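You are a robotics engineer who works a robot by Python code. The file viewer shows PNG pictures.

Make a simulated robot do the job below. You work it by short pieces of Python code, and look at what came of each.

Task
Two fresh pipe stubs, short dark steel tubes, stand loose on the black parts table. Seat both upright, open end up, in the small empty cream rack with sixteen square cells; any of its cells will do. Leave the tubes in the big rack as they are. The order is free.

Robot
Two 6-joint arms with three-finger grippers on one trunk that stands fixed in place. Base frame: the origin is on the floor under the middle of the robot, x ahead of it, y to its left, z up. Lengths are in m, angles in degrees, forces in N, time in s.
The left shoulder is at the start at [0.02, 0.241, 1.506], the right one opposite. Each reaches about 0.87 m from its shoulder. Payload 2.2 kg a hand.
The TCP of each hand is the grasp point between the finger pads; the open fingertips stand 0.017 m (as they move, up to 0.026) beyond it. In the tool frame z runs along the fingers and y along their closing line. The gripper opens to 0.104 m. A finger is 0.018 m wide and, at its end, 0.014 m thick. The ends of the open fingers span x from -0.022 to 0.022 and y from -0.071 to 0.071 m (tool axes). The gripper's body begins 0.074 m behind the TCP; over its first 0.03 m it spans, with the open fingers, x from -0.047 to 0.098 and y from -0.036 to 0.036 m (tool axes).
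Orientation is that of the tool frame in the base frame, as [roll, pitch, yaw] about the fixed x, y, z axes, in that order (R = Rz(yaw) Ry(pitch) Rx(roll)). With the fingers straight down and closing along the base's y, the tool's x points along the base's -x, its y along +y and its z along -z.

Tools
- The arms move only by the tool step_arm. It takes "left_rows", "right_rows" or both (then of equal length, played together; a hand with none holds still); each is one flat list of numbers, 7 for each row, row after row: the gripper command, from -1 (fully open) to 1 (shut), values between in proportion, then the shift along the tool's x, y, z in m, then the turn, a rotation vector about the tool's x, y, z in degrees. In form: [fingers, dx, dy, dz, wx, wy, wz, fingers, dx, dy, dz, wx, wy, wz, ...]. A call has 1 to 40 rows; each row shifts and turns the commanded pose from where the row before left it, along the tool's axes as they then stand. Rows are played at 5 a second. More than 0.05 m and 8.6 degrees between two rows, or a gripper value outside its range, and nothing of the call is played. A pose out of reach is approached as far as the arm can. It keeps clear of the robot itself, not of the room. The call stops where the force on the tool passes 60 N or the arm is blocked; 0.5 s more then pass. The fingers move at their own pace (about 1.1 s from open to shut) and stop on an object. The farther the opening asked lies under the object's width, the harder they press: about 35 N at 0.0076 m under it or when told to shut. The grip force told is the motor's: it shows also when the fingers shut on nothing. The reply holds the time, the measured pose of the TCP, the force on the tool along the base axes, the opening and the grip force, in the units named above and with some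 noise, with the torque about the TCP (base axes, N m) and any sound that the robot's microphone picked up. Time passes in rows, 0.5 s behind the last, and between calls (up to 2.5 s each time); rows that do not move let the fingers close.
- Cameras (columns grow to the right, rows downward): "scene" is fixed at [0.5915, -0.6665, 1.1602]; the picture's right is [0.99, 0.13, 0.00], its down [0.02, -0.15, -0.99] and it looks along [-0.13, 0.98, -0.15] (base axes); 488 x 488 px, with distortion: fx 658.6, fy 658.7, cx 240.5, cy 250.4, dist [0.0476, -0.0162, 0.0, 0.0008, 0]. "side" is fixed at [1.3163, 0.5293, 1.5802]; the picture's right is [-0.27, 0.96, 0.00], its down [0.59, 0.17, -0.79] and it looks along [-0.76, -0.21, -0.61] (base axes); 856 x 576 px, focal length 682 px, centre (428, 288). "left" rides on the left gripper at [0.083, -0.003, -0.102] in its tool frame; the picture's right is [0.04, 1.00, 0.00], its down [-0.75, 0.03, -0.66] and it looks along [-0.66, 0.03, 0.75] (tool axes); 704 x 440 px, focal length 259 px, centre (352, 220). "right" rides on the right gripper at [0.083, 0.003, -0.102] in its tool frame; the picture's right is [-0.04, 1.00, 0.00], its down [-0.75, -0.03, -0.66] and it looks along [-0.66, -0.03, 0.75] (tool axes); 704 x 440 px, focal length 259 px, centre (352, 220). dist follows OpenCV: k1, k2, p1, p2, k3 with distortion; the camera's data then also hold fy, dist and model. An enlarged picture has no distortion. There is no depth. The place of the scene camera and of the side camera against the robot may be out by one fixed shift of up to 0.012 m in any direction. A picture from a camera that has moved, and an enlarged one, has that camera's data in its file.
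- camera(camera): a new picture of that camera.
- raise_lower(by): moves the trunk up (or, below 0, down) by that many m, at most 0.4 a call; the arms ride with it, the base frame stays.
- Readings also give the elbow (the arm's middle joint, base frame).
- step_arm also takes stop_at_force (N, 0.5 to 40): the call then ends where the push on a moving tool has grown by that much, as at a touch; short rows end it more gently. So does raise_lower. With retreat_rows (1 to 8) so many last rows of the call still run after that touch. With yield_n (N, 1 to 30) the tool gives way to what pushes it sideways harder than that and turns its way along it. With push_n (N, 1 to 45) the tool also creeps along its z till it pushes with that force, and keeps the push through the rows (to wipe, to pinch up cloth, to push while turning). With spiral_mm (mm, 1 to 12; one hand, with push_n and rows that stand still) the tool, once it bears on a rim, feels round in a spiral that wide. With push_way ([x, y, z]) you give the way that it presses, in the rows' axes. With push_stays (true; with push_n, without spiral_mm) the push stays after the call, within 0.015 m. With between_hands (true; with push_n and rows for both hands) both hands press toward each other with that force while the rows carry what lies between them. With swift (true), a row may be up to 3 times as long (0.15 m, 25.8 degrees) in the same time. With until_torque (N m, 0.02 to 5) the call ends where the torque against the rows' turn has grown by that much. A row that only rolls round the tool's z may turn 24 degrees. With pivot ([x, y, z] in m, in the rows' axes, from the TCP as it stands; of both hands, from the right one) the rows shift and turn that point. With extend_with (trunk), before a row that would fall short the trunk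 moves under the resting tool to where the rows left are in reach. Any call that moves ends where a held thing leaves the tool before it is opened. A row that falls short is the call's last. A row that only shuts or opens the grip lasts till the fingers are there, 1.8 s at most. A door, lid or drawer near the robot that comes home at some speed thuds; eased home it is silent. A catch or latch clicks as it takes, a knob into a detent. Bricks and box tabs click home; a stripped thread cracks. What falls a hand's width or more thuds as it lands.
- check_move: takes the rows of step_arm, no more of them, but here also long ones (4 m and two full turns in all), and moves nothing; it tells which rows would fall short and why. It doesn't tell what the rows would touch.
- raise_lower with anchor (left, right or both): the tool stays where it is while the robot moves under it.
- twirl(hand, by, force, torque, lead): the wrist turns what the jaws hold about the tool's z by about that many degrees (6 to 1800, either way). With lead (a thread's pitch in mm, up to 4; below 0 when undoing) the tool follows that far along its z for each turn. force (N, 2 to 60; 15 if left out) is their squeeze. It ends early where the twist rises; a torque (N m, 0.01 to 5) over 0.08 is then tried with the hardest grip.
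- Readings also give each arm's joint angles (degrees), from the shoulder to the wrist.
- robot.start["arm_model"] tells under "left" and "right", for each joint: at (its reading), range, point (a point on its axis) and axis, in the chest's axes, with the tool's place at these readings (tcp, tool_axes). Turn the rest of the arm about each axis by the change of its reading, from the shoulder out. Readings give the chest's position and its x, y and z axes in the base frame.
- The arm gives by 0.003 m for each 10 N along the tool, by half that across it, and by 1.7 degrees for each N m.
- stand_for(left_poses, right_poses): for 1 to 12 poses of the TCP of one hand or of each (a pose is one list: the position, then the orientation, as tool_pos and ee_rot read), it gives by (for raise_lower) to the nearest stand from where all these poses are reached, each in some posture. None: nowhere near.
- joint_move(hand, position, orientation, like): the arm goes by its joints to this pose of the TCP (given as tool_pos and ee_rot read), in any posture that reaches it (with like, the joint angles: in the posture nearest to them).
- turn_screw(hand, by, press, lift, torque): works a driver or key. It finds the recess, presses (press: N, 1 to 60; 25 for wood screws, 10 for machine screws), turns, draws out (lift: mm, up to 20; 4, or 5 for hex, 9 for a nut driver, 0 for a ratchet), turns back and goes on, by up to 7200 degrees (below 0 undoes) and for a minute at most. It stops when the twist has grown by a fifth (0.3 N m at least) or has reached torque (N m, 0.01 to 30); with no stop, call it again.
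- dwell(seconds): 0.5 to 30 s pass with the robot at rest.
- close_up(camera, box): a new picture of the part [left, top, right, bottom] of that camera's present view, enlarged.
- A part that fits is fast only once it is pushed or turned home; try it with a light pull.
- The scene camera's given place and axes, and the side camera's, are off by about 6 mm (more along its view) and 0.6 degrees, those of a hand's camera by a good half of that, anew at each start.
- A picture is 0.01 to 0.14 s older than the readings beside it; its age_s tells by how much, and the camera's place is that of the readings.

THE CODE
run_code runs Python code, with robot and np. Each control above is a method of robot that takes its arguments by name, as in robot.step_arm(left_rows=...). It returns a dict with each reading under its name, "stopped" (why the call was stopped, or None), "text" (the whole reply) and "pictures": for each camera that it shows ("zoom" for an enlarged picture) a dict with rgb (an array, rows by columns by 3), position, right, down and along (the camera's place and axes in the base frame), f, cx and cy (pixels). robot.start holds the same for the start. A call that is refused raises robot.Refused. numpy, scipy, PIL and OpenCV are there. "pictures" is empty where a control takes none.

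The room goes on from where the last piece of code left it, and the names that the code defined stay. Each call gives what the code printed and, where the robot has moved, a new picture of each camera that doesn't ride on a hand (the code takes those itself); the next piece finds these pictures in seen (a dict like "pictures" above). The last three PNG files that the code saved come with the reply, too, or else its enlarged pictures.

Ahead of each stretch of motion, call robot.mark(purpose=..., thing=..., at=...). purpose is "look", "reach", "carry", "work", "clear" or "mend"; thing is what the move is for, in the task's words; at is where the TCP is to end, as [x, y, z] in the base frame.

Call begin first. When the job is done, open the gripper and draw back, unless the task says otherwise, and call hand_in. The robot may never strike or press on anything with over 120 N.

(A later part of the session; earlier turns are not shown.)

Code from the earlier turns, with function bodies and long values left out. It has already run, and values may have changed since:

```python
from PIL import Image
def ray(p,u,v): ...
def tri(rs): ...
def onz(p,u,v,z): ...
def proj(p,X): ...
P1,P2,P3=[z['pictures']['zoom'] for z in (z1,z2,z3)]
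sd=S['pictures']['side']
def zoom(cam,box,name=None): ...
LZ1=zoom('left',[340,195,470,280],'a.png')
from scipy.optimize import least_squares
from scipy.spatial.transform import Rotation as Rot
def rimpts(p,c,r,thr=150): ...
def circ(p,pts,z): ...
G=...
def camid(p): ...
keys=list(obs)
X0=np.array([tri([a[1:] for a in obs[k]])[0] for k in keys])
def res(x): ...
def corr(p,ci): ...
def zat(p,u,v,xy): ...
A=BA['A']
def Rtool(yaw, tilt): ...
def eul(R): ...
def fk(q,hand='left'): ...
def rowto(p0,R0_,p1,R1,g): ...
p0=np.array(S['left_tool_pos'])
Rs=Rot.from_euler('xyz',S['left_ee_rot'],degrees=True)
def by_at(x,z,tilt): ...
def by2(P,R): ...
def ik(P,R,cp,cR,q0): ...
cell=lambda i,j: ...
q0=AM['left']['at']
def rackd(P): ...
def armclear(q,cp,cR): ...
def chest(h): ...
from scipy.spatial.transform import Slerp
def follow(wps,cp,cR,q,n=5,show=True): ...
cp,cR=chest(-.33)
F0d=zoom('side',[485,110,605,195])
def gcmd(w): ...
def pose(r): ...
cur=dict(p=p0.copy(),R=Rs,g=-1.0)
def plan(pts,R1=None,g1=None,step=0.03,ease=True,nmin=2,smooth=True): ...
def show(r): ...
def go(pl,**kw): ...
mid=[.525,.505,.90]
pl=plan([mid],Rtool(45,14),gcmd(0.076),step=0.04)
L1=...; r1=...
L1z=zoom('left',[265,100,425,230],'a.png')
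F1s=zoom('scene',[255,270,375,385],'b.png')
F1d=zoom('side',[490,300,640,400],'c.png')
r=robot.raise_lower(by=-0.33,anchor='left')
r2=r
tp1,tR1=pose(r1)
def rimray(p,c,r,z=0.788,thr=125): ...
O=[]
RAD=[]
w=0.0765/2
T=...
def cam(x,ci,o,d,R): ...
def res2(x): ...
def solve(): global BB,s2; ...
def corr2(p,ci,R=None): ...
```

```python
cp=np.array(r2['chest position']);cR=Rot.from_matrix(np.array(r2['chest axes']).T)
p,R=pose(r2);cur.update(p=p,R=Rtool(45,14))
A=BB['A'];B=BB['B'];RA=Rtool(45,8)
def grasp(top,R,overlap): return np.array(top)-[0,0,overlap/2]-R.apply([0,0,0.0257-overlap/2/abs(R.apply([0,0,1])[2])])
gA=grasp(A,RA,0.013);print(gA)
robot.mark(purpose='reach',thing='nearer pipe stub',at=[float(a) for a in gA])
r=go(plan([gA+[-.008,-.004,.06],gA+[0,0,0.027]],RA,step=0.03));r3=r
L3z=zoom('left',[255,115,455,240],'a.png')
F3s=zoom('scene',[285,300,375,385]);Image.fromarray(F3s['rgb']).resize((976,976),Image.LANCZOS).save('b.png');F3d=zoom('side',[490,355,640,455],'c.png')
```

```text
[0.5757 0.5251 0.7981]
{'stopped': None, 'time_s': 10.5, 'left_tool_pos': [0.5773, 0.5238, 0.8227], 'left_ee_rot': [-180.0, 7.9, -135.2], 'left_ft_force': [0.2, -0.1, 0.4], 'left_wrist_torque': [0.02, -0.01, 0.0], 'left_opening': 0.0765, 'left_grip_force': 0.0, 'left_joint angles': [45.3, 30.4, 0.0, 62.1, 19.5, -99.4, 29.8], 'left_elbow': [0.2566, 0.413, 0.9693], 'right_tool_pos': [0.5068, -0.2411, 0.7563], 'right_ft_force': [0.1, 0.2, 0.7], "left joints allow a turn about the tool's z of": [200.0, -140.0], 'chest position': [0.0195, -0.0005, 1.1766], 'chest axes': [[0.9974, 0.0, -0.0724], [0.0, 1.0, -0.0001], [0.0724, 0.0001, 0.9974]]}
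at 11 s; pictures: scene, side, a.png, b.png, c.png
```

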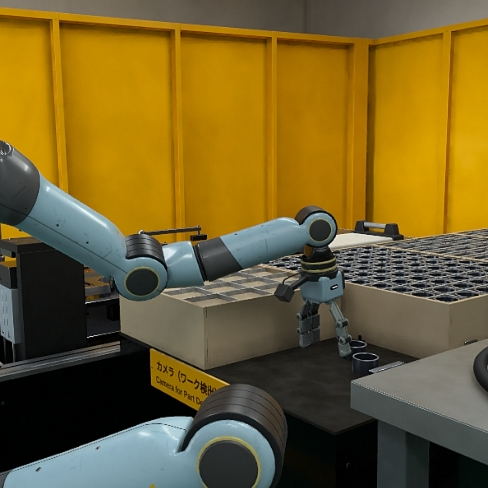

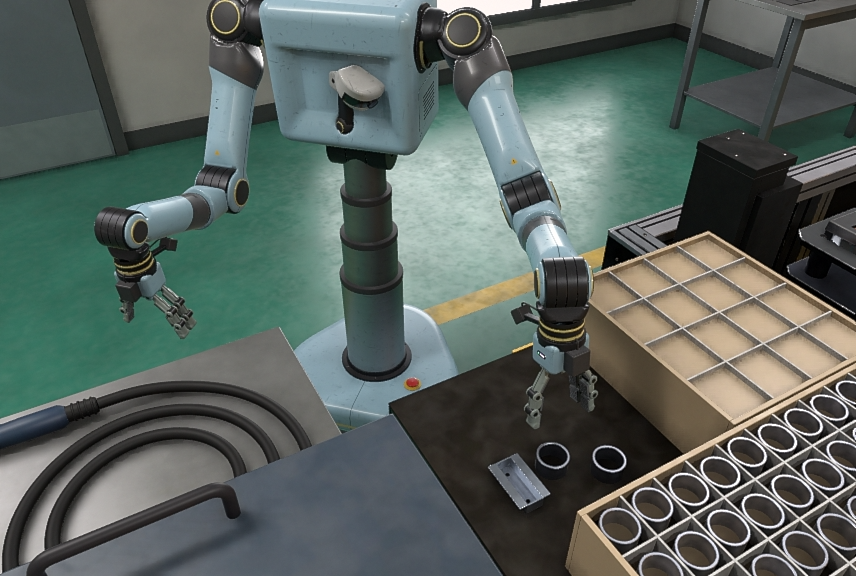

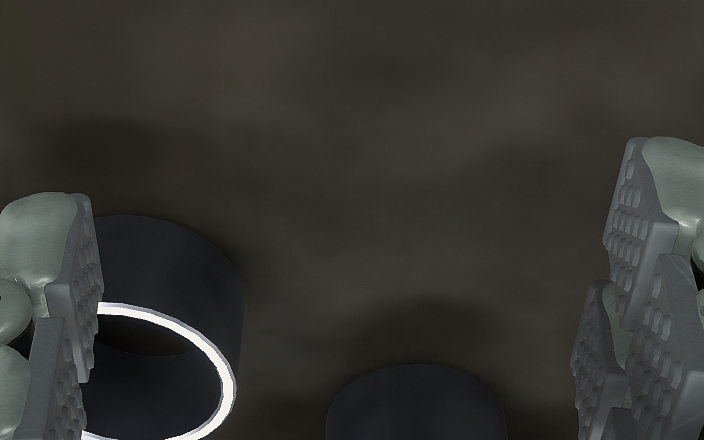

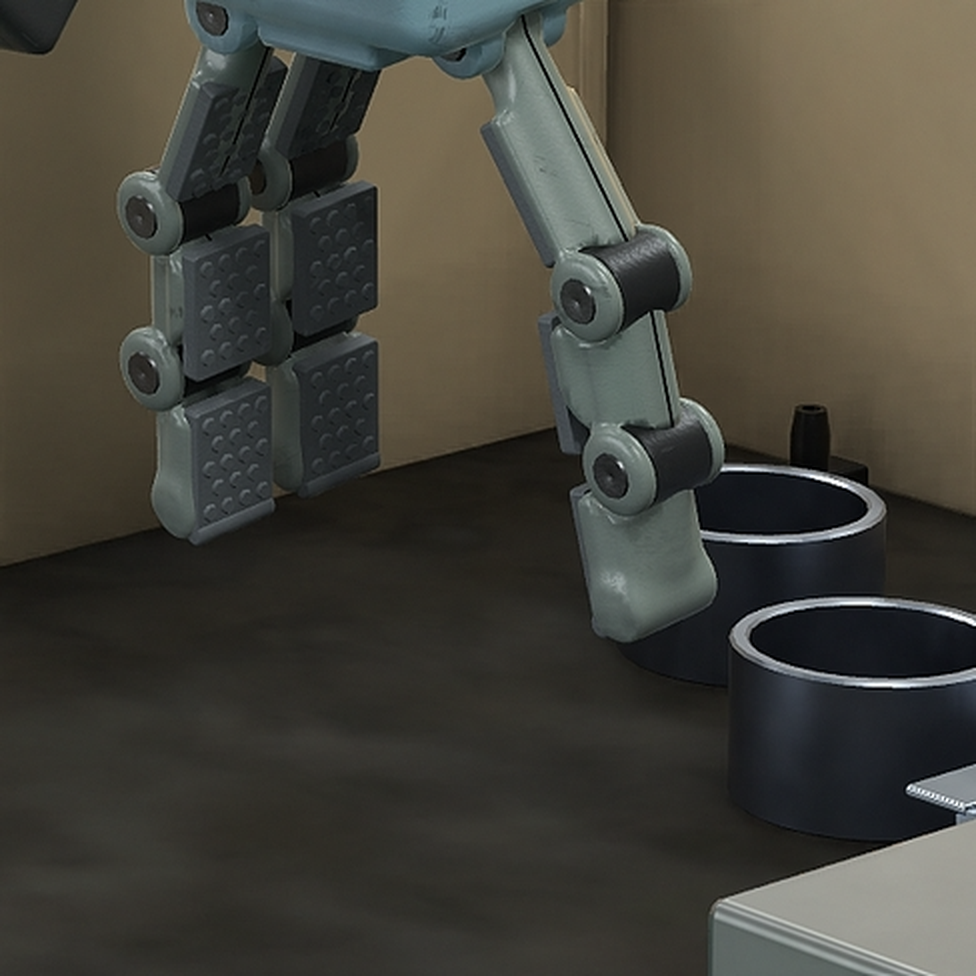

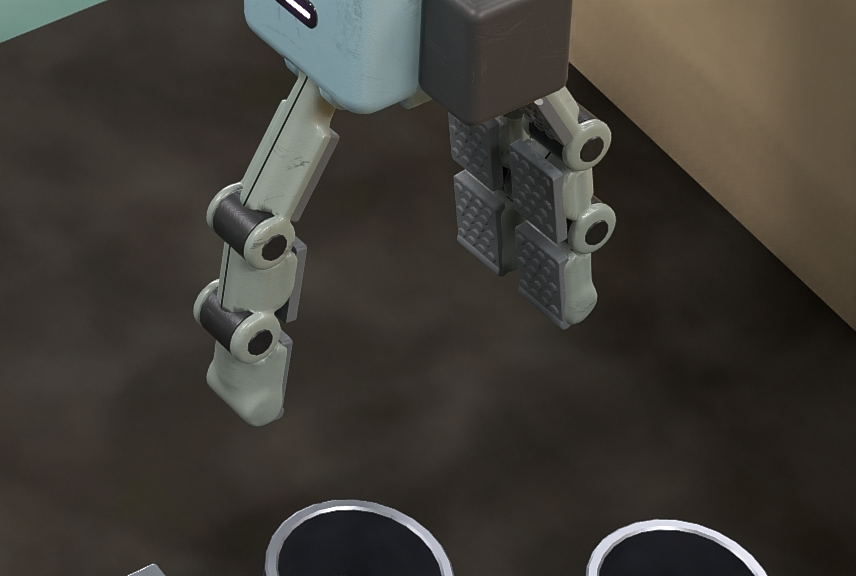

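```python
print(r3['text'])
N1=zoom('side',[480,415,650,530],'a.png');N2=zoom('scene',[325,325,415,395],'b.png');N3=zoom('left',[200,150,430,300],'c.png')
tp3,tR3=pose(r3)
for uv in [(552,455),(609,459)]:print(onz(corr2(sd,1),*uv,0.7857))
```

```text
time_s: 10.5
left_tool_pos: [0.5773, 0.5238, 0.8227]
left_ee_rot: [-180.0, 7.9, -135.2]
left_ft_force: [0.2, -0.1, 0.4]
left_wrist_torque: [0.02, -0.01, 0.0]
left_opening: 0.0765
left_grip_force: 0.0
left_joint angles: [45.3, 30.4, 0.0, 62.1, 19.5, -99.4, 29.8]
left_elbow: [0.2566, 0.413, 0.9693]
right_tool_pos: [0.5068, -0.2411, 0.7563]
right_ee_rot: [179.9, -3.5, 179.9]
right_ft_force: [0.1, 0.2, 0.7]
right_wrist_torque: [0.0, -0.03, -0.02]
right_opening: 0.1039
right_grip_force: 0.1
right_joint angles: [29.7, 0.0, 0.0, 86.2, 0.1, -115.2, 0.0]
right_elbow: [0.2156, -0.2423, 0.881]
left joints allow a turn about the tool's z of: [200.0, -140.0]
trunk travel left (down, up): [-0.368, 0.374]
chest position: [0.0195, -0.0005, 1.1766]
chest axes: [[0.9974, 0.0, -0.0724], [0.0, 1.0, -0.0001], [0.0724, 0.0001, 0.9974]]
[0.6491 0.527  0.7857]
[0.6334 0.6079 0.7857]
at 11 s; pictures: a.png, b.png, c.png
```

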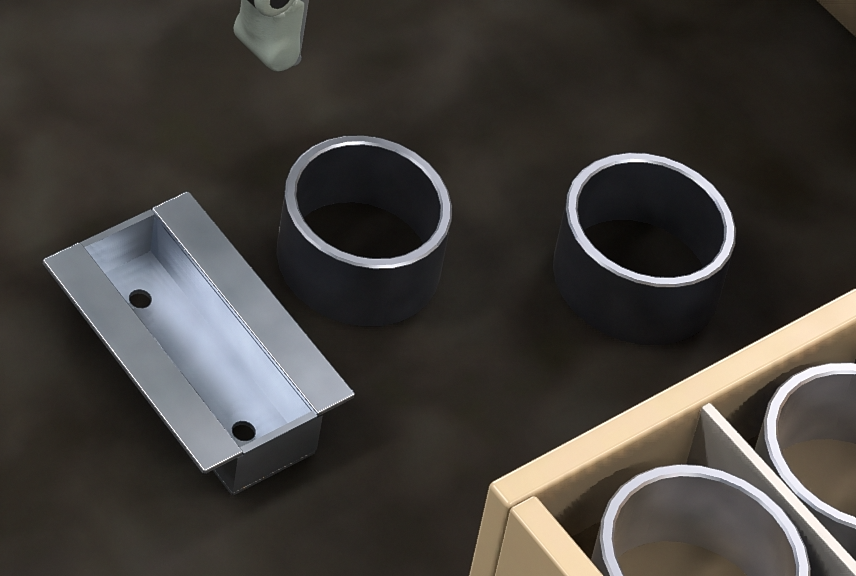

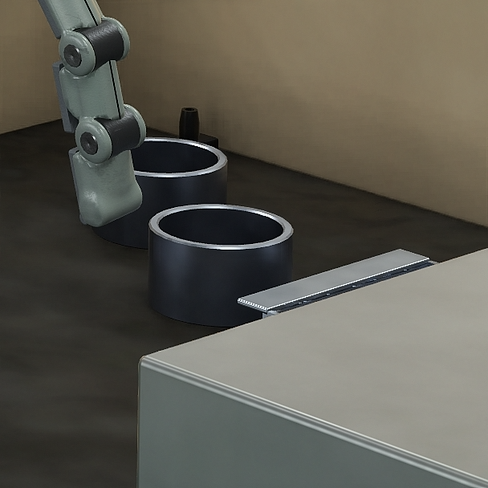

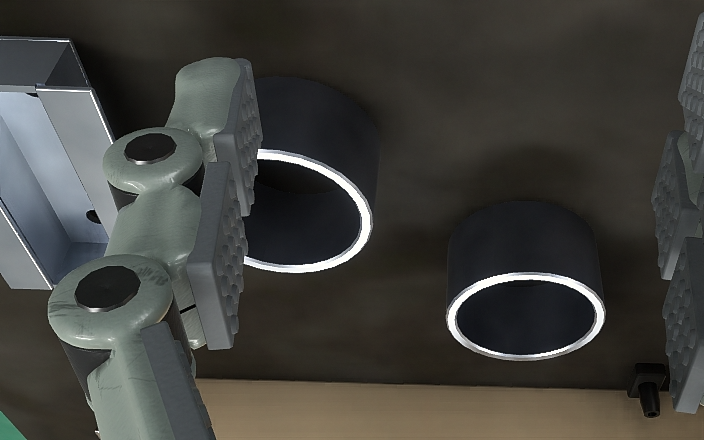

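```python
keys.append('A2');X0=np.vstack([X0,[.649,.527,.786]])
def rimray2(p,c,ax,z=0.786,thr=110,extra=None):
    pts=rimpts(p,c,max(ax)*1.1,thr)
    e=np.hypot((pts[:,0]-c[0])/ax[0],(pts[:,1]-c[1])/ax[1]);pts=pts[(e<1.12)&(e>.7)]
    if extra:pts=pts[extra(pts)]
    a,rr=circ(p,pts,z);print(a,rr,len(pts))
    o=p['position'];d=np.array([a[0],a[1],z])-o;n=np.linalg.norm(d)
    return o,d/n,a[2]/n
for nm,p,c,ax,ci,ex in [('A2',N1,(368,202),(84,67),1,None),('A2',N2,(221,226),(72,23),0,None),('A2',N3,(274,211),(100,63),2,lambda p:p[:,0]>262),('B',N3,(526,316),(80,45),2,None),('B',N1,(651,219),(85,68),1,None)]:
    o,d,ar=rimray2(p,c,ax,extra=ex);O.append((nm,ci,o,d,tR3,[.0005,.0005,.003][ci]))
    if ex is None:RAD.append((nm,ci,o,ar,tR3))
T+=[((.0215,w,.0235),tp3,tR3,1,*ray(F3d,458,238)),((-.0215,w,.0235),tp3,tR3,1,*ray(F3d,563,328)),
   ((.0215,w,.0235),tp3,tR3,0,*ray(F3s,198/2,544/2)),((-.0215,w,.0235),tp3,tR3,0,*ray(F3s,380/2,466/2))]
solve()
N1c,N2c,N3c=corr2(N1,1),corr2(N2,0),corr2(N3,2,tR3)
t1=tri([ray(N1c,189,192),ray(N2c,237,299),ray(N3c,93,88)]);t2=tri([ray(N1c,354,395),ray(N2c,401,249)]);print(t1,t2)
print('tray before',[onz(corr2(P1,1),*uv,t1[0][2]) for uv in((210,302),(347,467))])
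A2=BB['A2'];B=BB['B']
d=t2[0]-t1[0];d/=np.linalg.norm(d);print('tray dir',np.degrees(np.arctan2(d[1],d[0])),'gap',np.cross(d,A2-t1[0])[2],'along',d@(A2-t1[0]))
print('A2-B',np.linalg.norm(A2-B),np.degrees(np.arctan2(*(B-A2)[1::-1])))
for nm,P in (('A2',A2),('B',B)):
  for yaw in (20,45,70,90):
    for t in (10,15,20):
        R=Rtool(yaw,t);q,e,el=ik(grasp(P,R,.012),R,cp,cR,[60,30,0,50,20,-90,20]);print(nm,yaw,t,np.round(q),round(e,4),round(armclear(q,cp,cR),3))
```

```text
[0.66   0.5319 0.0222] [0.0206 0.0237] 4100
[0.6639 0.5119 0.0221] [0.0201 0.0244] 1352
[0.6486 0.532  0.0231] [0.0214 0.0248] 2459
[0.6321 0.6142 0.0232] [0.0215 0.0251] 2739
[0.6444 0.6108 0.0222] [0.0206 0.0237] 4166
39.440390666321726 [[-0.0003 -0.0023  0.0022 -0.0014  0.0123  0.0083]
 [ 0.0016 -0.0004  0.0037  0.0023  0.0028  0.0041]
 [-0.001  -0.0041  0.0024  0.0014  0.0035  0.0003]] [ 0.0013 -0.0027  0.0069  0.0226]
(1, 1) [0.3544 0.6297 0.8776]
(2, 1) [0.4172 0.6921 0.8776]
(3, 1) [0.4791 0.7537 0.8779]
(1, 2) [0.2975 0.6879 0.8779]
(2, 2) [0.3596 0.7498 0.8782]
(3, 2) [0.422  0.812  0.8786]
(1, 3) [0.2383 0.7468 0.8768]
(2, 3) [0.3007 0.808  0.878 ]
(0, 0) [0.354  0.5024 0.8802]
bot [0.3519 0.5016 0.7579]
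A [0.5785 0.5265 0.7855]
B [0.6333 0.6082 0.7856]
A2 [0.6505 0.5281 0.7857]
(array([0.6544, 0.4767, 0.7771]), [0.0002, 0.0006, 0.0006]) (array([0.7124, 0.5336, 0.7779]), [0.0001, 0.0001])
tray before [array([0.6548, 0.4762, 0.7771]), array([0.7114, 0.5336, 0.7771])]
tray dir 44.436526421443595 gap 0.03938633148449928 along 0.033272492284942896
A2-B 0.08196290610366529 102.12273088420767
A2 20 10 [ 64.  25.   0.  25.  13. -78.  -3.] 0.0 0.117
A2 20 15 [ 55.  26.   0.  41.  16. -80.   0.] 0.0 0.084
A2 20 20 [ 49.  27.   0.  51.  18. -78.   3.] 0.0 0.064
A2 45 10 [ 67.  24.   0.  22.   7. -77.  24.] 0.0 0.13
A2 45 15 [ 57.  24.   0.  39.   7. -81.  27.] 0.0 0.099
A2 45 20 [ 51.  24.   0.  48.   6. -80.  30.] 0.0 0.084
A2 70 10 [ 73.  22.   0.  11.   0. -74.  50.] 0.0052 0.158
A2 70 15 [ 65.  21.   0.  25.  -2. -78.  52.] 0.0 0.134
A2 70 20 [ 59.  20.   0.  36.  -5. -80.  55.] 0.0 0.119
A2 90 10 [ 73.  21.   0.  11.  -2. -76.  70.] 0.0146 0.162
A2 90 15 [ 73.  20.   0.  11.  -7. -75.  73.] 0.0099 0.167
A2 90 20 [ 72.  18.   0.  11. -13. -74.  76.] 0.006 0.171
B 20 10 [ 71.  31.   0.  11.  14. -70. -12.] 0.0148 0.118
B 20 15 [ 70.  32.   0.  11.  16. -66. -13.] 0.0001 0.111
B 20 20 [ 55.  33.   0.  36.  23. -72.  -7.] 0.0 0.066
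B 45 10 [ 72.  30.   0.  11.   8. -70.  16.] 0.015 0.126
B 45 15 [ 71.  30.   0.  11.   7. -66.  17.] 0.0004 0.123
B 45 20 [ 56.  30.   0.  36.  11. -73.  22.] 0.0 0.073
B 70 10 [ 72.  29.   0.  11.   4. -71.  43.] 0.0213 0.132
B 70 15 [ 72.  28.   0.  11.  -0. -69.  45.] 0.0103 0.133
B 70 20 [ 71.  26.   0.  11.  -5. -66.  48.] 0.0 0.132
B 90 10 [ 72.  28.   0.  11.   1. -73.  64.] 0.03 0.136
B 90 15 [ 72.  27.   0.  11.  -4. -72.  67.] 0.0235 0.138
B 90 20 [ 72.  25.   0.  11.  -9. -70.  70.] 0.0179 0.14
at 11 s; pictures: none, as the robot has not moved
```

```python
T+=[((.0085,-w,.0235),tp3,tR3,0,*ray(F3s,596/2,630/2)),((-.0085,-w,.0235),tp3,tR3,1,*ray(F3d,283,416)),((-.0085,-w,.0235),tp1,tR1,1,*ray(F1d,273,375))]
Tbase=list(T)
for dw in (0,.001,.002,.003,.004):
  for tz in (.0235,):
    T=[((t[0],t[1]+np.sign(t[1])*dw,tz),*rest) for t,*rest in Tbase]
    ss=least_squares(res2,s2.x,loss='soft_l1',f_scale=2);print(dw,tz,ss.cost,ss.x[-3:],ss.x[12:15])
T=[((t[0],t[1]+np.sign(t[1])*.002,.0235),*rest) for t,*rest in Tbase];solve()
F3sc,F3dc,L3c=corr2(F3s,0),corr2(F3d,1),corr2(L3z,2,tR3)
def tool(X):return tR3.inv().apply(X[0]-tp3),X[1]
print('2f +x tip',tool(tri([ray(F3sc,99,272),ray(F3dc,458,238),ray(L3c,630,141)])))
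print('2f +x distal pad top',tool(tri([ray(F3sc,194/2,417/2),ray(F3dc,455,178),ray(L3c,651,222)])))
print('2f +x mid pad top',tool(tri([ray(F3sc,196/2,257/2),ray(F3dc,448,105)])))
print('2f -x tip',tool(tri([ray(F3sc,190,233),ray(F3dc,563,328)])))
print('2f -x distal top',tool(tri([ray(F3sc,378/2,340/2),ray(F3dc,559,263)])))
print('1f +x tip',tool(tri([ray(F3sc,298,315),ray(L3c,88,196)])))
print('1f +x distal top',tool(tri([ray(F3sc,570/2,491/2),ray(L3c,70,283)])))
Image.fromarray(F0d['rgb']).save('a.png')
```

```text
0 0.0235 57.22480489103311 [0.6491 0.5288 0.786 ] [-0.0017 -0.003   0.0032]
0.001 0.0235 42.46525445428475 [0.649  0.529  0.7861] [-0.0015 -0.0026  0.0026]
0.002 0.0235 32.34114654026229 [0.6489 0.5291 0.7861] [-0.0012 -0.0024  0.0019]
0.003 0.0235 28.00199205285781 [0.649  0.5291 0.7862] [-0.0009 -0.0022  0.0011]
0.004 0.0235 30.066327090359252 [0.649  0.5292 0.7862] [-0.0006 -0.002   0.0002]
32.34114654026195 [[-0.0014 -0.0005  0.0024 -0.0021  0.0133  0.0067]
 [ 0.0008 -0.      0.0036 -0.0005  0.0022  0.0031]
 [-0.0012 -0.0024  0.0019  0.0025  0.0057  0.    ]] [-0.0006 -0.0005  0.007   0.0226]
(1, 1) [0.3537 0.6311 0.8779]
(2, 1) [0.4163 0.6933 0.8776]
(3, 1) [0.4781 0.7548 0.8778]
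(1, 2) [0.297  0.6893 0.878 ]
(2, 2) [0.359  0.751  0.8783]
(3, 2) [0.4213 0.8132 0.8785]
(1, 3) [0.2378 0.7483 0.8768]
(2, 3) [0.3002 0.8093 0.8779]
(0, 0) [0.3532 0.5039 0.8807]
bot [0.3509 0.5029 0.7586]
A [0.577  0.5274 0.7859]
B [0.6318 0.6091 0.7858]
A2 [0.6489 0.5291 0.7861]
2f +x tip (array([0.0223, 0.0412, 0.023 ]), [0.0004, 0.0005, 0.0005])
2f +x distal pad top (array([ 0.022 ,  0.0386, -0.0003]), [0.0006, 0.0004, 0.0006])
2f +x mid pad top (array([ 0.0206,  0.0346, -0.0295]), [0.0013, 0.0013])
2f -x tip (array([-0.0214,  0.0417,  0.0235]), [0.0003, 0.0003])
2f -x distal top (array([-0.0215,  0.0387, -0.0008]), [0.0, 0.0])
1f +x tip (array([ 0.0088, -0.0415,  0.0231]), [0.0002, 0.0002])
1f +x distal top (array([ 0.0093, -0.0388, -0.0011]), [0.0004, 0.0004])
at 11 s; pictures: a.png
```

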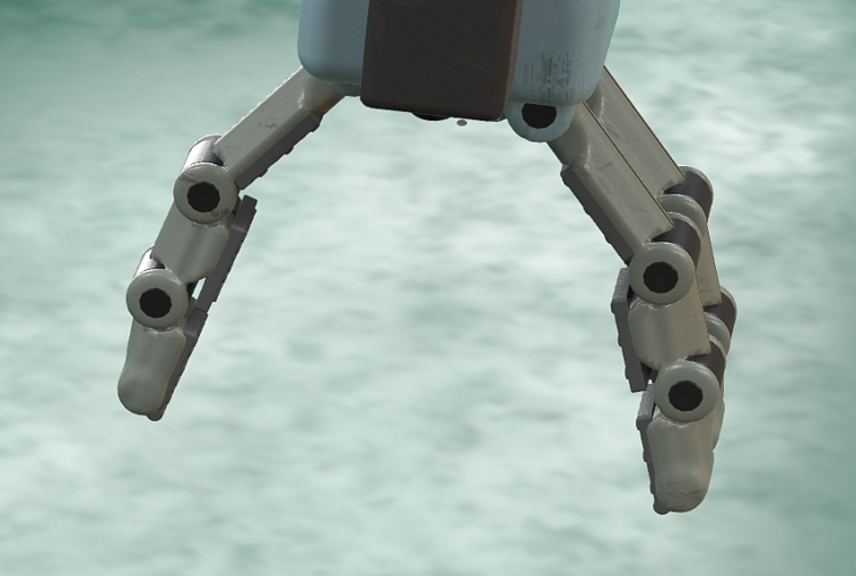

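```python
T=[((t[0],t[1]+np.sign(t[1])*.003,.0233),*rest) for t,*rest in Tbase];solve()
A2=BB['A2'];B=BB['B']
def grasp(top,R,overlap): return np.array(top)-[0,0,overlap]-R.apply([0,0,0.0255])
RA=Rtool(-10,15);gA=grasp(A2,RA,.012)
q,e,el=ik(gA,RA,cp,cR,[60,30,0,50,20,-90,-20]);print(gA,np.round(q),e,armclear(q,cp,cR))
robot.mark(purpose='reach',thing='pipe stub, at its new place by the tray',at=[float(a) for a in gA])
r=go(plan([gA+[0,0,0.028]],RA,gcmd(0.062),step=0.03));r4=r
L4z=zoom('left',[255,115,455,240],'a.png')
F4s=zoom('scene',[320,305,410,390]);Image.fromarray(F4s['rgb']).resize((976,976),Image.LANCZOS).save('b.png');F4d=zoom('side',[480,390,640,500],'c.png')
```

```text
28.075932072608847 [[-0.0018 -0.0013  0.0023 -0.0021  0.0137  0.0067]
 [ 0.0016 -0.0001  0.0043  0.0001  0.0023  0.0023]
 [-0.001  -0.0022  0.0009  0.0026  0.0066  0.    ]] [-0.0002 -0.0014  0.0079  0.0226]
(1, 1) [0.3533 0.6314 0.8783]
(2, 1) [0.4159 0.6938 0.878 ]
(3, 1) [0.4778 0.7554 0.8782]
(1, 2) [0.2964 0.6898 0.8785]
(2, 2) [0.3585 0.7516 0.8787]
(3, 2) [0.4209 0.8139 0.8788]
(1, 3) [0.2372 0.7489 0.8772]
(2, 3) [0.2997 0.8101 0.8784]
(0, 0) [0.3527 0.5041 0.8812]
bot [0.3504 0.5031 0.7587]
A [0.5768 0.5275 0.7861]
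B [0.6317 0.6093 0.786 ]
A2 [0.6489 0.5291 0.7864]
[0.6424 0.5302 0.799 ] [ 58.  29.   0.  34.  25. -79. -34.] 1.7023488352966315e-08 0.08455862199660992
{'stopped': None, 'time_s': 13.4, 'left_tool_pos': [0.643, 0.5308, 0.8263], 'left_ee_rot': [-179.8, 15.2, 169.9], 'left_ft_force': [-0.5, -0.4, -0.5], 'left_wrist_torque': [-0.03, -0.01, -0.01], 'left_opening': 0.0621, 'left_grip_force': 0.0, 'left_joint angles': [57.9, 29.5, 0.0, 39.5, 25.4, -83.8, -32.6], 'left_elbow': [0.2981, 0.4112, 1.0203], 'right_tool_pos': [0.5069, -0.2411, 0.7562], 'right_ft_force': [0.1, 0.3, 0.3], "left joints allow a turn about the tool's z of": [140.0, -200.0], 'chest position': [0.0196, -0.0005, 1.1766], 'chest axes': [[0.9974, 0.0, -0.0726], [0.0, 1.0, -0.0001], [0.0726, 0.0001, 0.9974]]}
at 13 s; pictures: scene, side, a.png, b.png, c.png
```

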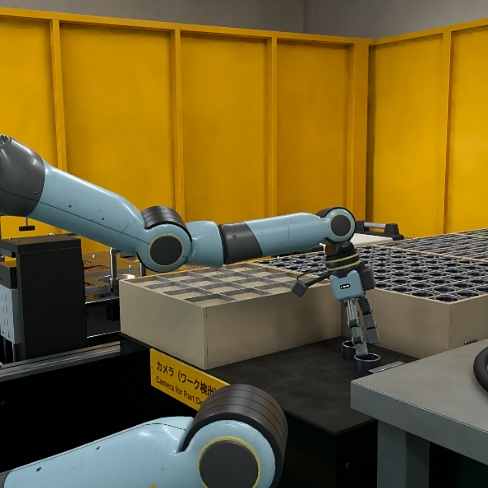

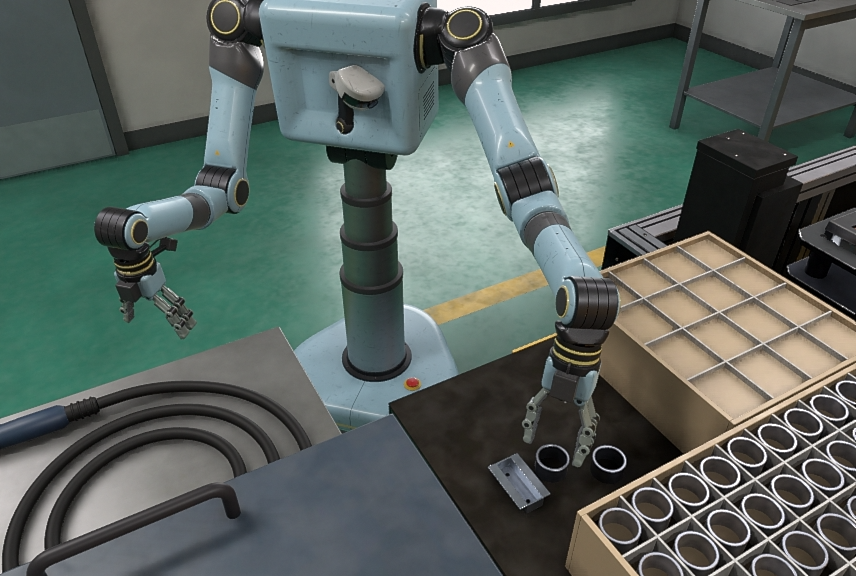

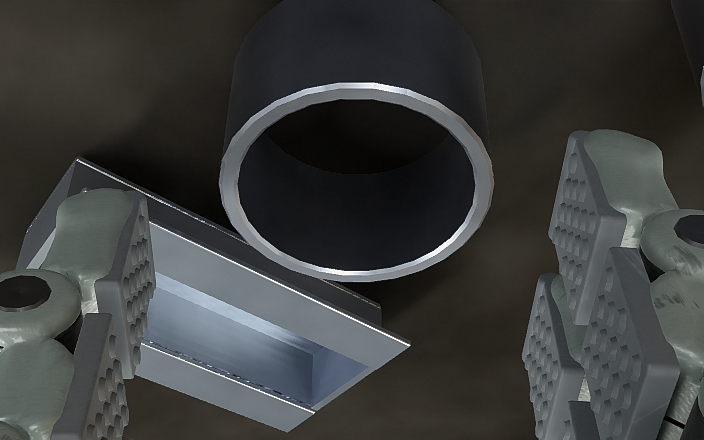

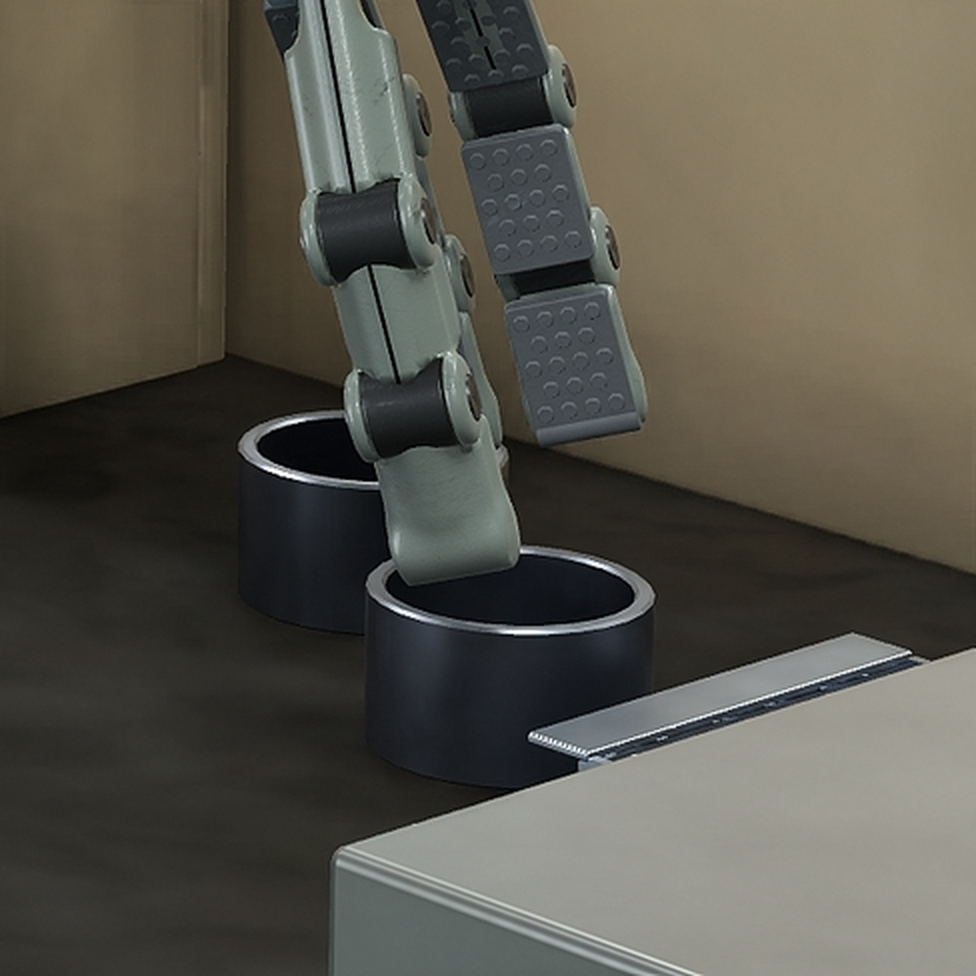

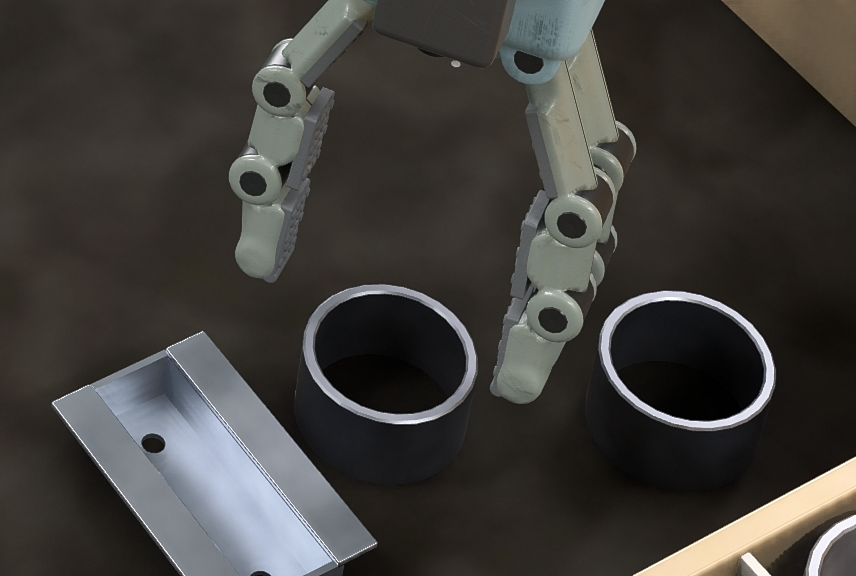

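```python
tp4,tR4=pose(r4)
L4c,F4sc,F4dc=corr2(L4z,2,tR4),corr2(F4s,0),corr2(F4d,1)
a,rr=circ(L4c,[(220,180),(494,185),(360,83),(355,281)],0.7864);print(a,rr)
print(tri([ray(F4sc,511/2,590/2),ray(F4dc,390,354)]))
X=tri([ray(F4sc,640/2,428/2),ray(F4dc,492,393)]);print(tR4.inv().apply(X[0]-tp4),X[1])
if np.linalg.norm(a[:2]-A2[:2])<0.003:
    r=go(plan([gA],step=0.008,ease=False),stop_at_force=6)
    if r and not r['stopped']:
        r=robot.step_arm(left_rows=[gcmd(0.041),0,0,0,0,0,0]);cur['g']=gcmd(0.041);show(r);r5=r
L5z=zoom('left',[255,115,455,240],'a.png')
F5s=zoom('scene',[320,305,410,390]);Image.fromarray(F5s['rgb']).resize((976,976),Image.LANCZOS).save('b.png');F5d=zoom('side',[480,390,640,500],'c.png')
```

```text
[0.6524 0.5287 0.0239] [0.0239 0.024 ]
(array([0.6526, 0.5295, 0.7857]), [0.0001, 0.0001])
[-0.0212  0.0322  0.0261] [0.0, 0.0]
at 13 s; pictures: a.png, b.png, c.png
```

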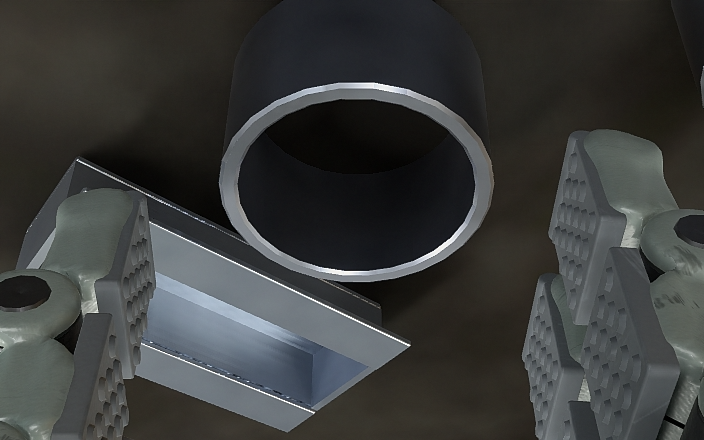

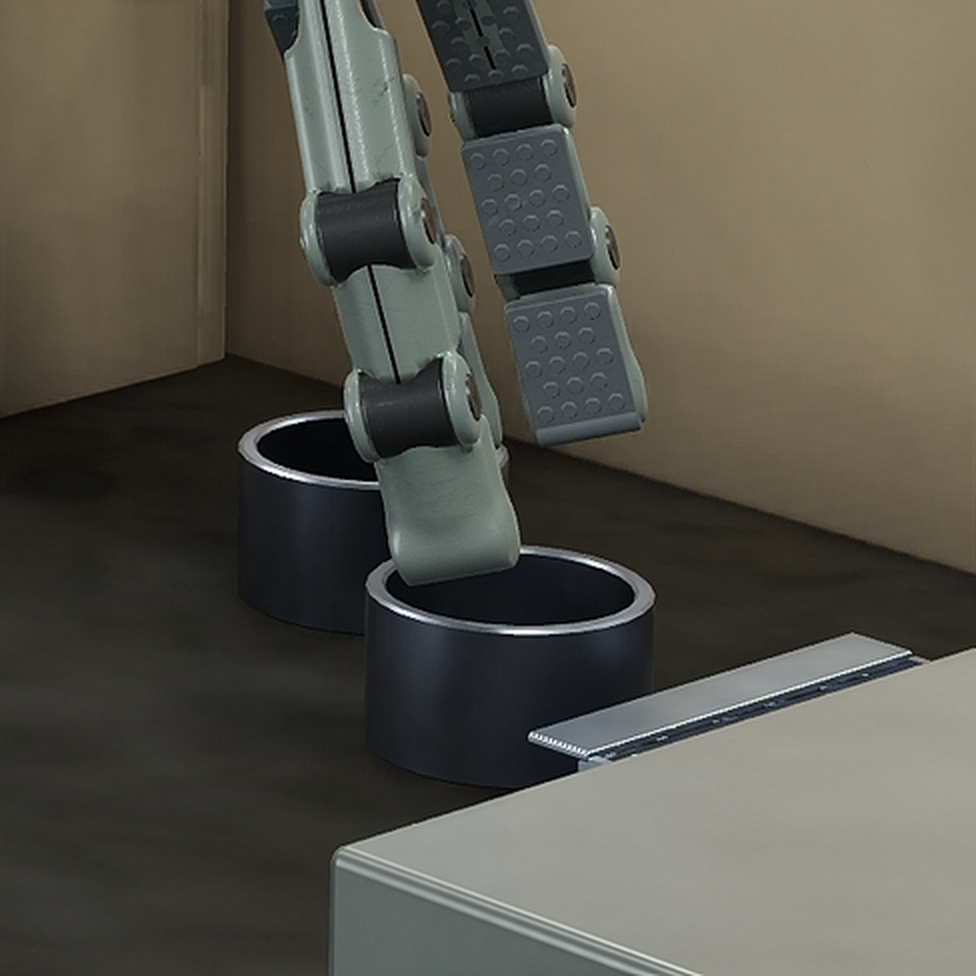

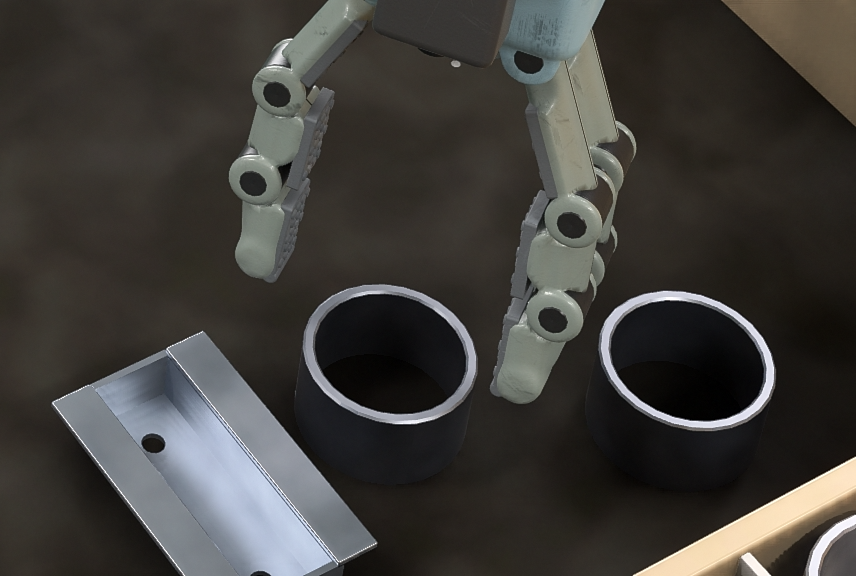

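```python
A2=np.array([.6525,.5291,.786]);gA=grasp(A2,RA,.0118)+[-.0005,0,0]
robot.mark(purpose='reach',thing='pipe stub by the tray',at=[float(a) for a in gA])
r=go(plan([gA+[0,0,.016],gA],g1=gcmd(0.058),step=0.005,ease=False),stop_at_force=6)
if r and not r['stopped']:
    r=robot.step_arm(left_rows=[gcmd(0.041),0,0,0,0,0,0]);cur['g']=gcmd(0.041);show(r);r5=r
L5z=zoom('left',[255,115,455,240],'a.png')
F5s=zoom('scene',[320,305,410,390]);Image.fromarray(F5s['rgb']).resize((976,976),Image.LANCZOS).save('b.png');F5d=zoom('side',[480,390,640,500],'c.png')
```

```text
{'stopped': None, 'time_s': 15.1, 'left_tool_pos': [0.6469, 0.53, 0.7971], 'left_ee_rot': [-179.7, 15.2, 169.8], 'left_ft_force': [-0.7, -0.1, 0.2], 'left_wrist_torque': [0.02, -0.03, 0.02], 'left_opening': 0.0583, 'left_grip_force': 0.0, 'left_joint angles': [59.7, 28.4, 0.0, 31.6, 24.4, -78.0, -35.0], 'left_elbow': [0.3044, 0.404, 1.0283], 'right_tool_pos': [0.5069, -0.2411, 0.7562], 'right_ft_force': [0.6, -0.9, 0.2], "left joints allow a turn about the tool's z of": [130.0, -200.0], 'chest position': [0.0196, -0.0005, 1.1766], 'chest axes': [[0.9974, 0.0, -0.0725], [0.0, 1.0, -0.0001], [0.0725, 0.0001, 0.9974]]}
{'stopped': None, 'time_s': 16.8, 'left_tool_pos': [0.6454, 0.5301, 0.7976], 'left_ee_rot': [-179.8, 15.2, 169.8], 'left_ft_force': [0.1, -0.5, -0.2], 'left_mean force': [-0.07, 0.12, -0.1], 'left_wrist_torque': [0.01, 0.05, -0.02], 'left_opening': 0.0473, 'left_grip_force': 20.9, 'left_joint angles': [59.6, 28.4, 0.0, 32.0, 24.4, -78.2, -34.9], 'left_elbow': [0.3067, 0.4032, 1.0273], 'right_tool_pos': [0.5069, -0.241, 0.7562], 'right_ft_force': [0.9, 0.3, 0.0], "left joints allow a turn about the tool's z of": [130.0, -200.0], 'chest position': [0.0197, -0.0004, 1.1766], 'chest axes': [[0.9974, 0.0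, -0.0726], [0.0, 1.0, -0.0002], [0.0726, 0.0002, 0.9974]]}
at 17 s; pictures: scene, side, a.png, b.png, c.png
```

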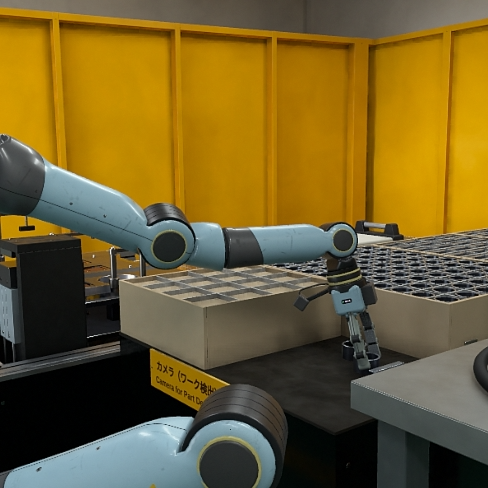

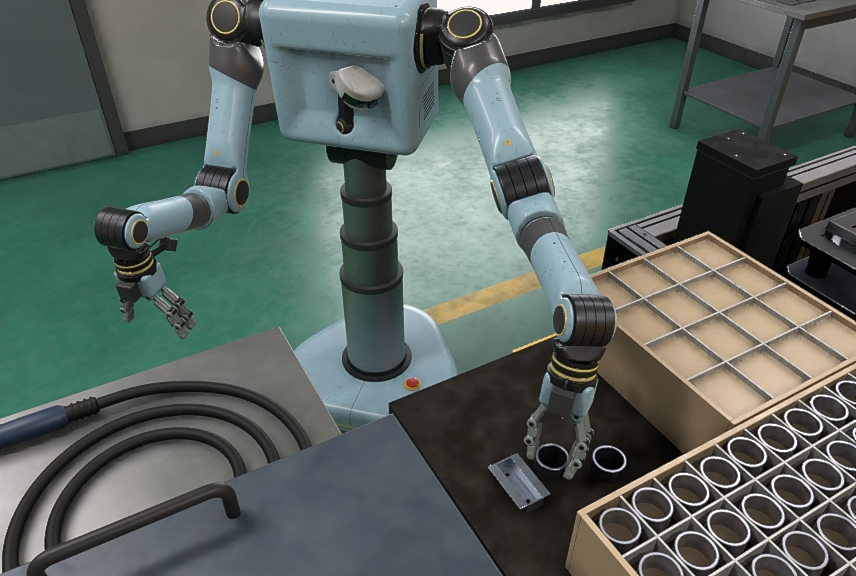

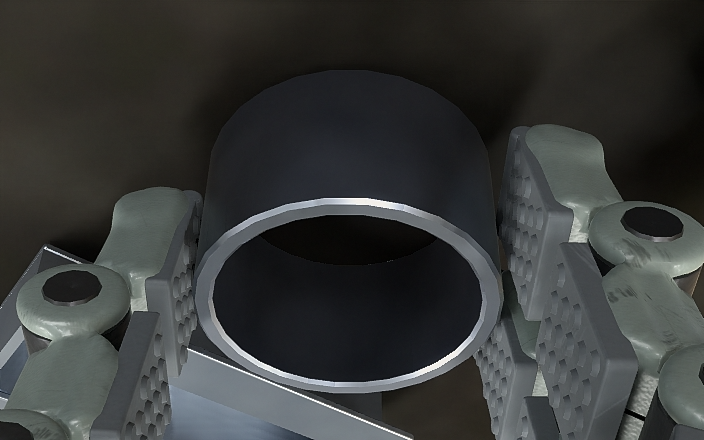

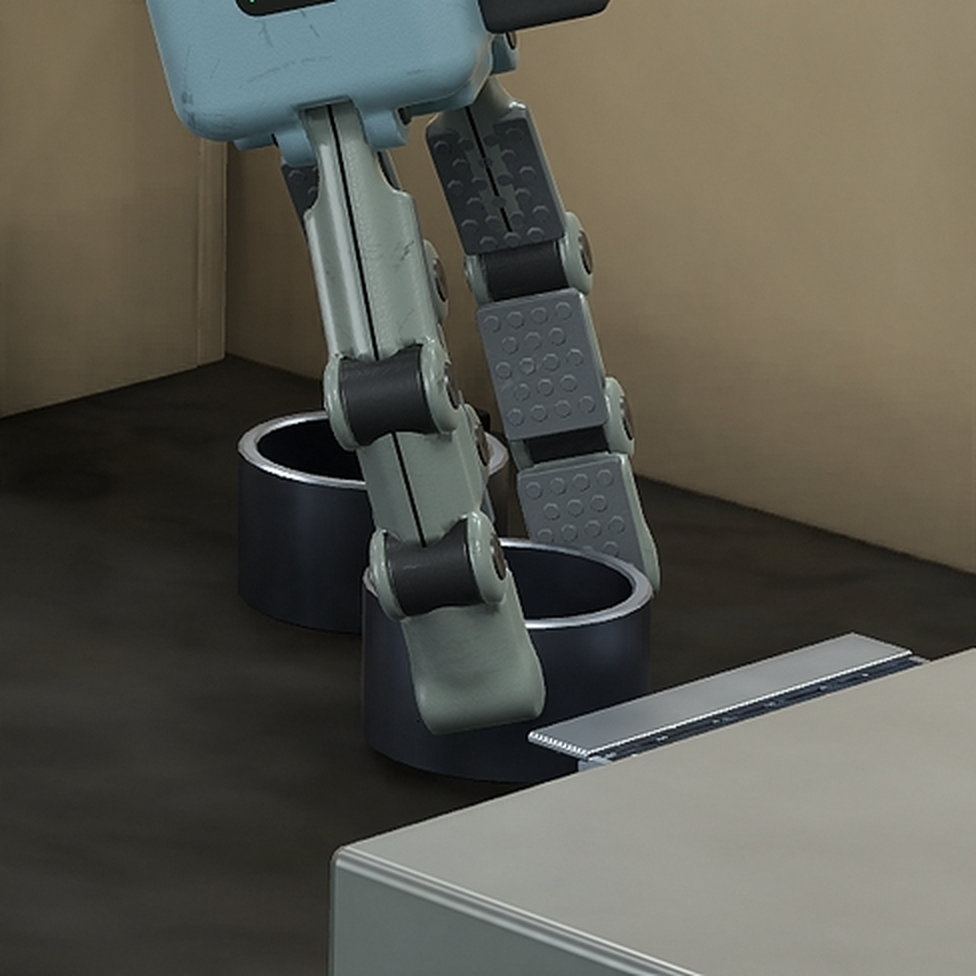

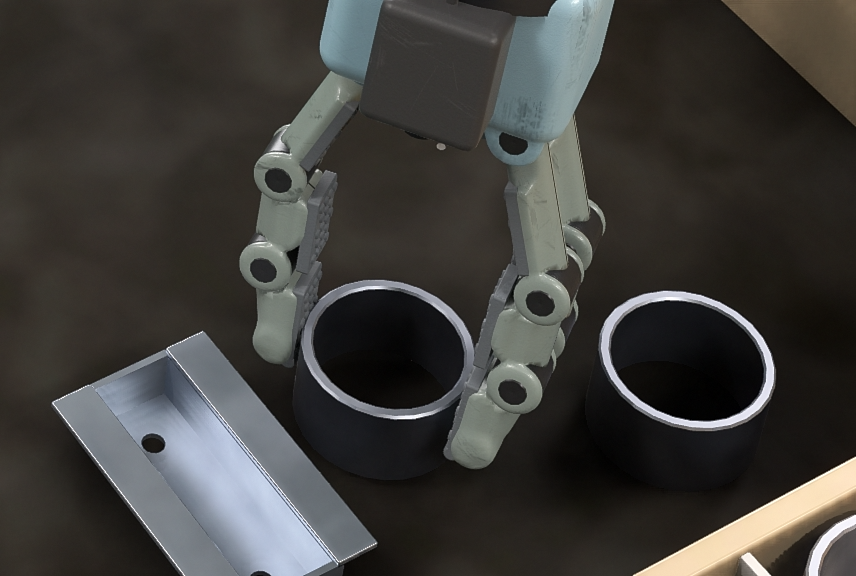

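```python
gi=np.array([k for k in BB if isinstance(k,tuple) and k!=(0,0)],float);gp=np.array([BB[k] for k in BB if isinstance(k,tuple) and k!=(0,0)])
M=np.linalg.lstsq(np.c_[gi,np.ones(len(gi))],gp,rcond=None)[0]
RP=Rtool(58,15);c=cell(2,1);off=RP.apply([0,0,.0255])
pA=np.array([c[0]-off[0],c[1]-off[1],0.906]);print(c,pA)
pl=plan([gA+[0,0,.07],[.60,.575,.945],[pA[0]+.04,pA[1]-.04,.948],pA+[0,0,.024]],RP,step=0.035)
rows,end,path=pl
q=np.array(r5['left_joint angles']);Rr=cur['R'];ok=True
for i,P in enumerate(path):
    Rr=Rr*Rot.from_rotvec(rows[7*i+4:7*i+7],degrees=True)
    q,e,el=ik(P,Rr,cp,cR,q);b=P+Rr.apply([0,0,.0255])-[0,0,.0135]
    ring=b+.04*np.c_[np.cos(np.arange(12)*np.pi/6),np.sin(np.arange(12)*np.pi/6),np.zeros(12)]
    cl=(round(armclear(q,cp,cR),3),round(rackd(ring).min(),3),round(rackd(P+Rr.apply([.09,0,-.105]))[0]-.025,3))
    print(np.round(P,3),np.round(q).astype(int),*cl);ok&=min(cl)>.008
if ok:
    robot.mark(purpose='carry',thing='first pipe stub to the cream rack',at=[float(a) for a in pA])
    r=go(pl);r6=r
L6z=zoom('left',[215,70,495,245],'a.png')
F6s=zoom('scene',[200,235,290,320]);Image.fromarray(F6s['rgb']).resize((976,976),Image.LANCZOS).save('b.png');F6d=zoom('side',[680,275,840,385],'c.png')
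```

```text
[0.4182 0.7536 0.8784] [0.4147 0.748  0.906 ]
[0.646 0.53  0.803] [ 59  29   0  33  24 -79 -34] 0.089 0.156 0.072
[0.646 0.53  0.813] [ 59  29   0  36  24 -81 -31] 0.09 0.156 0.074
[0.646 0.53  0.829] [ 58  29   0  40  24 -84 -27] 0.091 0.155 0.08
[0.644 0.532 0.851] [ 58  30   0  44  23 -87 -22] 0.094 0.153 0.089
[0.638 0.538 0.875] [ 57  31   0  49  23 -91 -17] 0.095 0.144 0.099
[0.627 0.549 0.9  ] [ 57  33   0  54  24 -95 -12] 0.097 0.128 0.108
[0.611 0.564 0.922] [ 56  36   0  58  25 -99  -6] 0.099 0.105 0.116
[0.588 0.585 0.935] [  54   39    0   62   27 -101   -1] 0.102 0.075 0.118
[0.564 0.608 0.943] [  51   44    0   66   31 -102    5] 0.104 0.045 0.117
[0.539 0.631 0.946] [  47   48    0   68   35 -102   11] 0.109 0.025 0.116
[0.514 0.654 0.947] [  43   53    0   70   39 -101   16] 0.115 0.025 0.116
[0.491 0.675 0.947] [  39   57    0   71   43 -100   21] 0.124 0.025 0.116
[0.469 0.695 0.945] [ 36  62   0  71  47 -98  26] 0.135 0.024 0.115
[0.451 0.713 0.943] [ 32  65   0  71  50 -96  30] 0.147 0.021 0.113
[0.435 0.727 0.939] [ 28  68   0  71  54 -93  33] 0.156 0.017 0.109
[0.424 0.738 0.934] [ 25  70   0  70  56 -91  35] 0.162 0.012 0.104
[0.417 0.746 0.931] [ 23  72   0  69  57 -90  37] 0.166 0.009 0.101
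[0.415 0.748 0.93 ] [ 23  72   0  69  58 -89  37] 0.167 0.008 0.099
at 17 s; pictures: a.png, b.png, c.png
```

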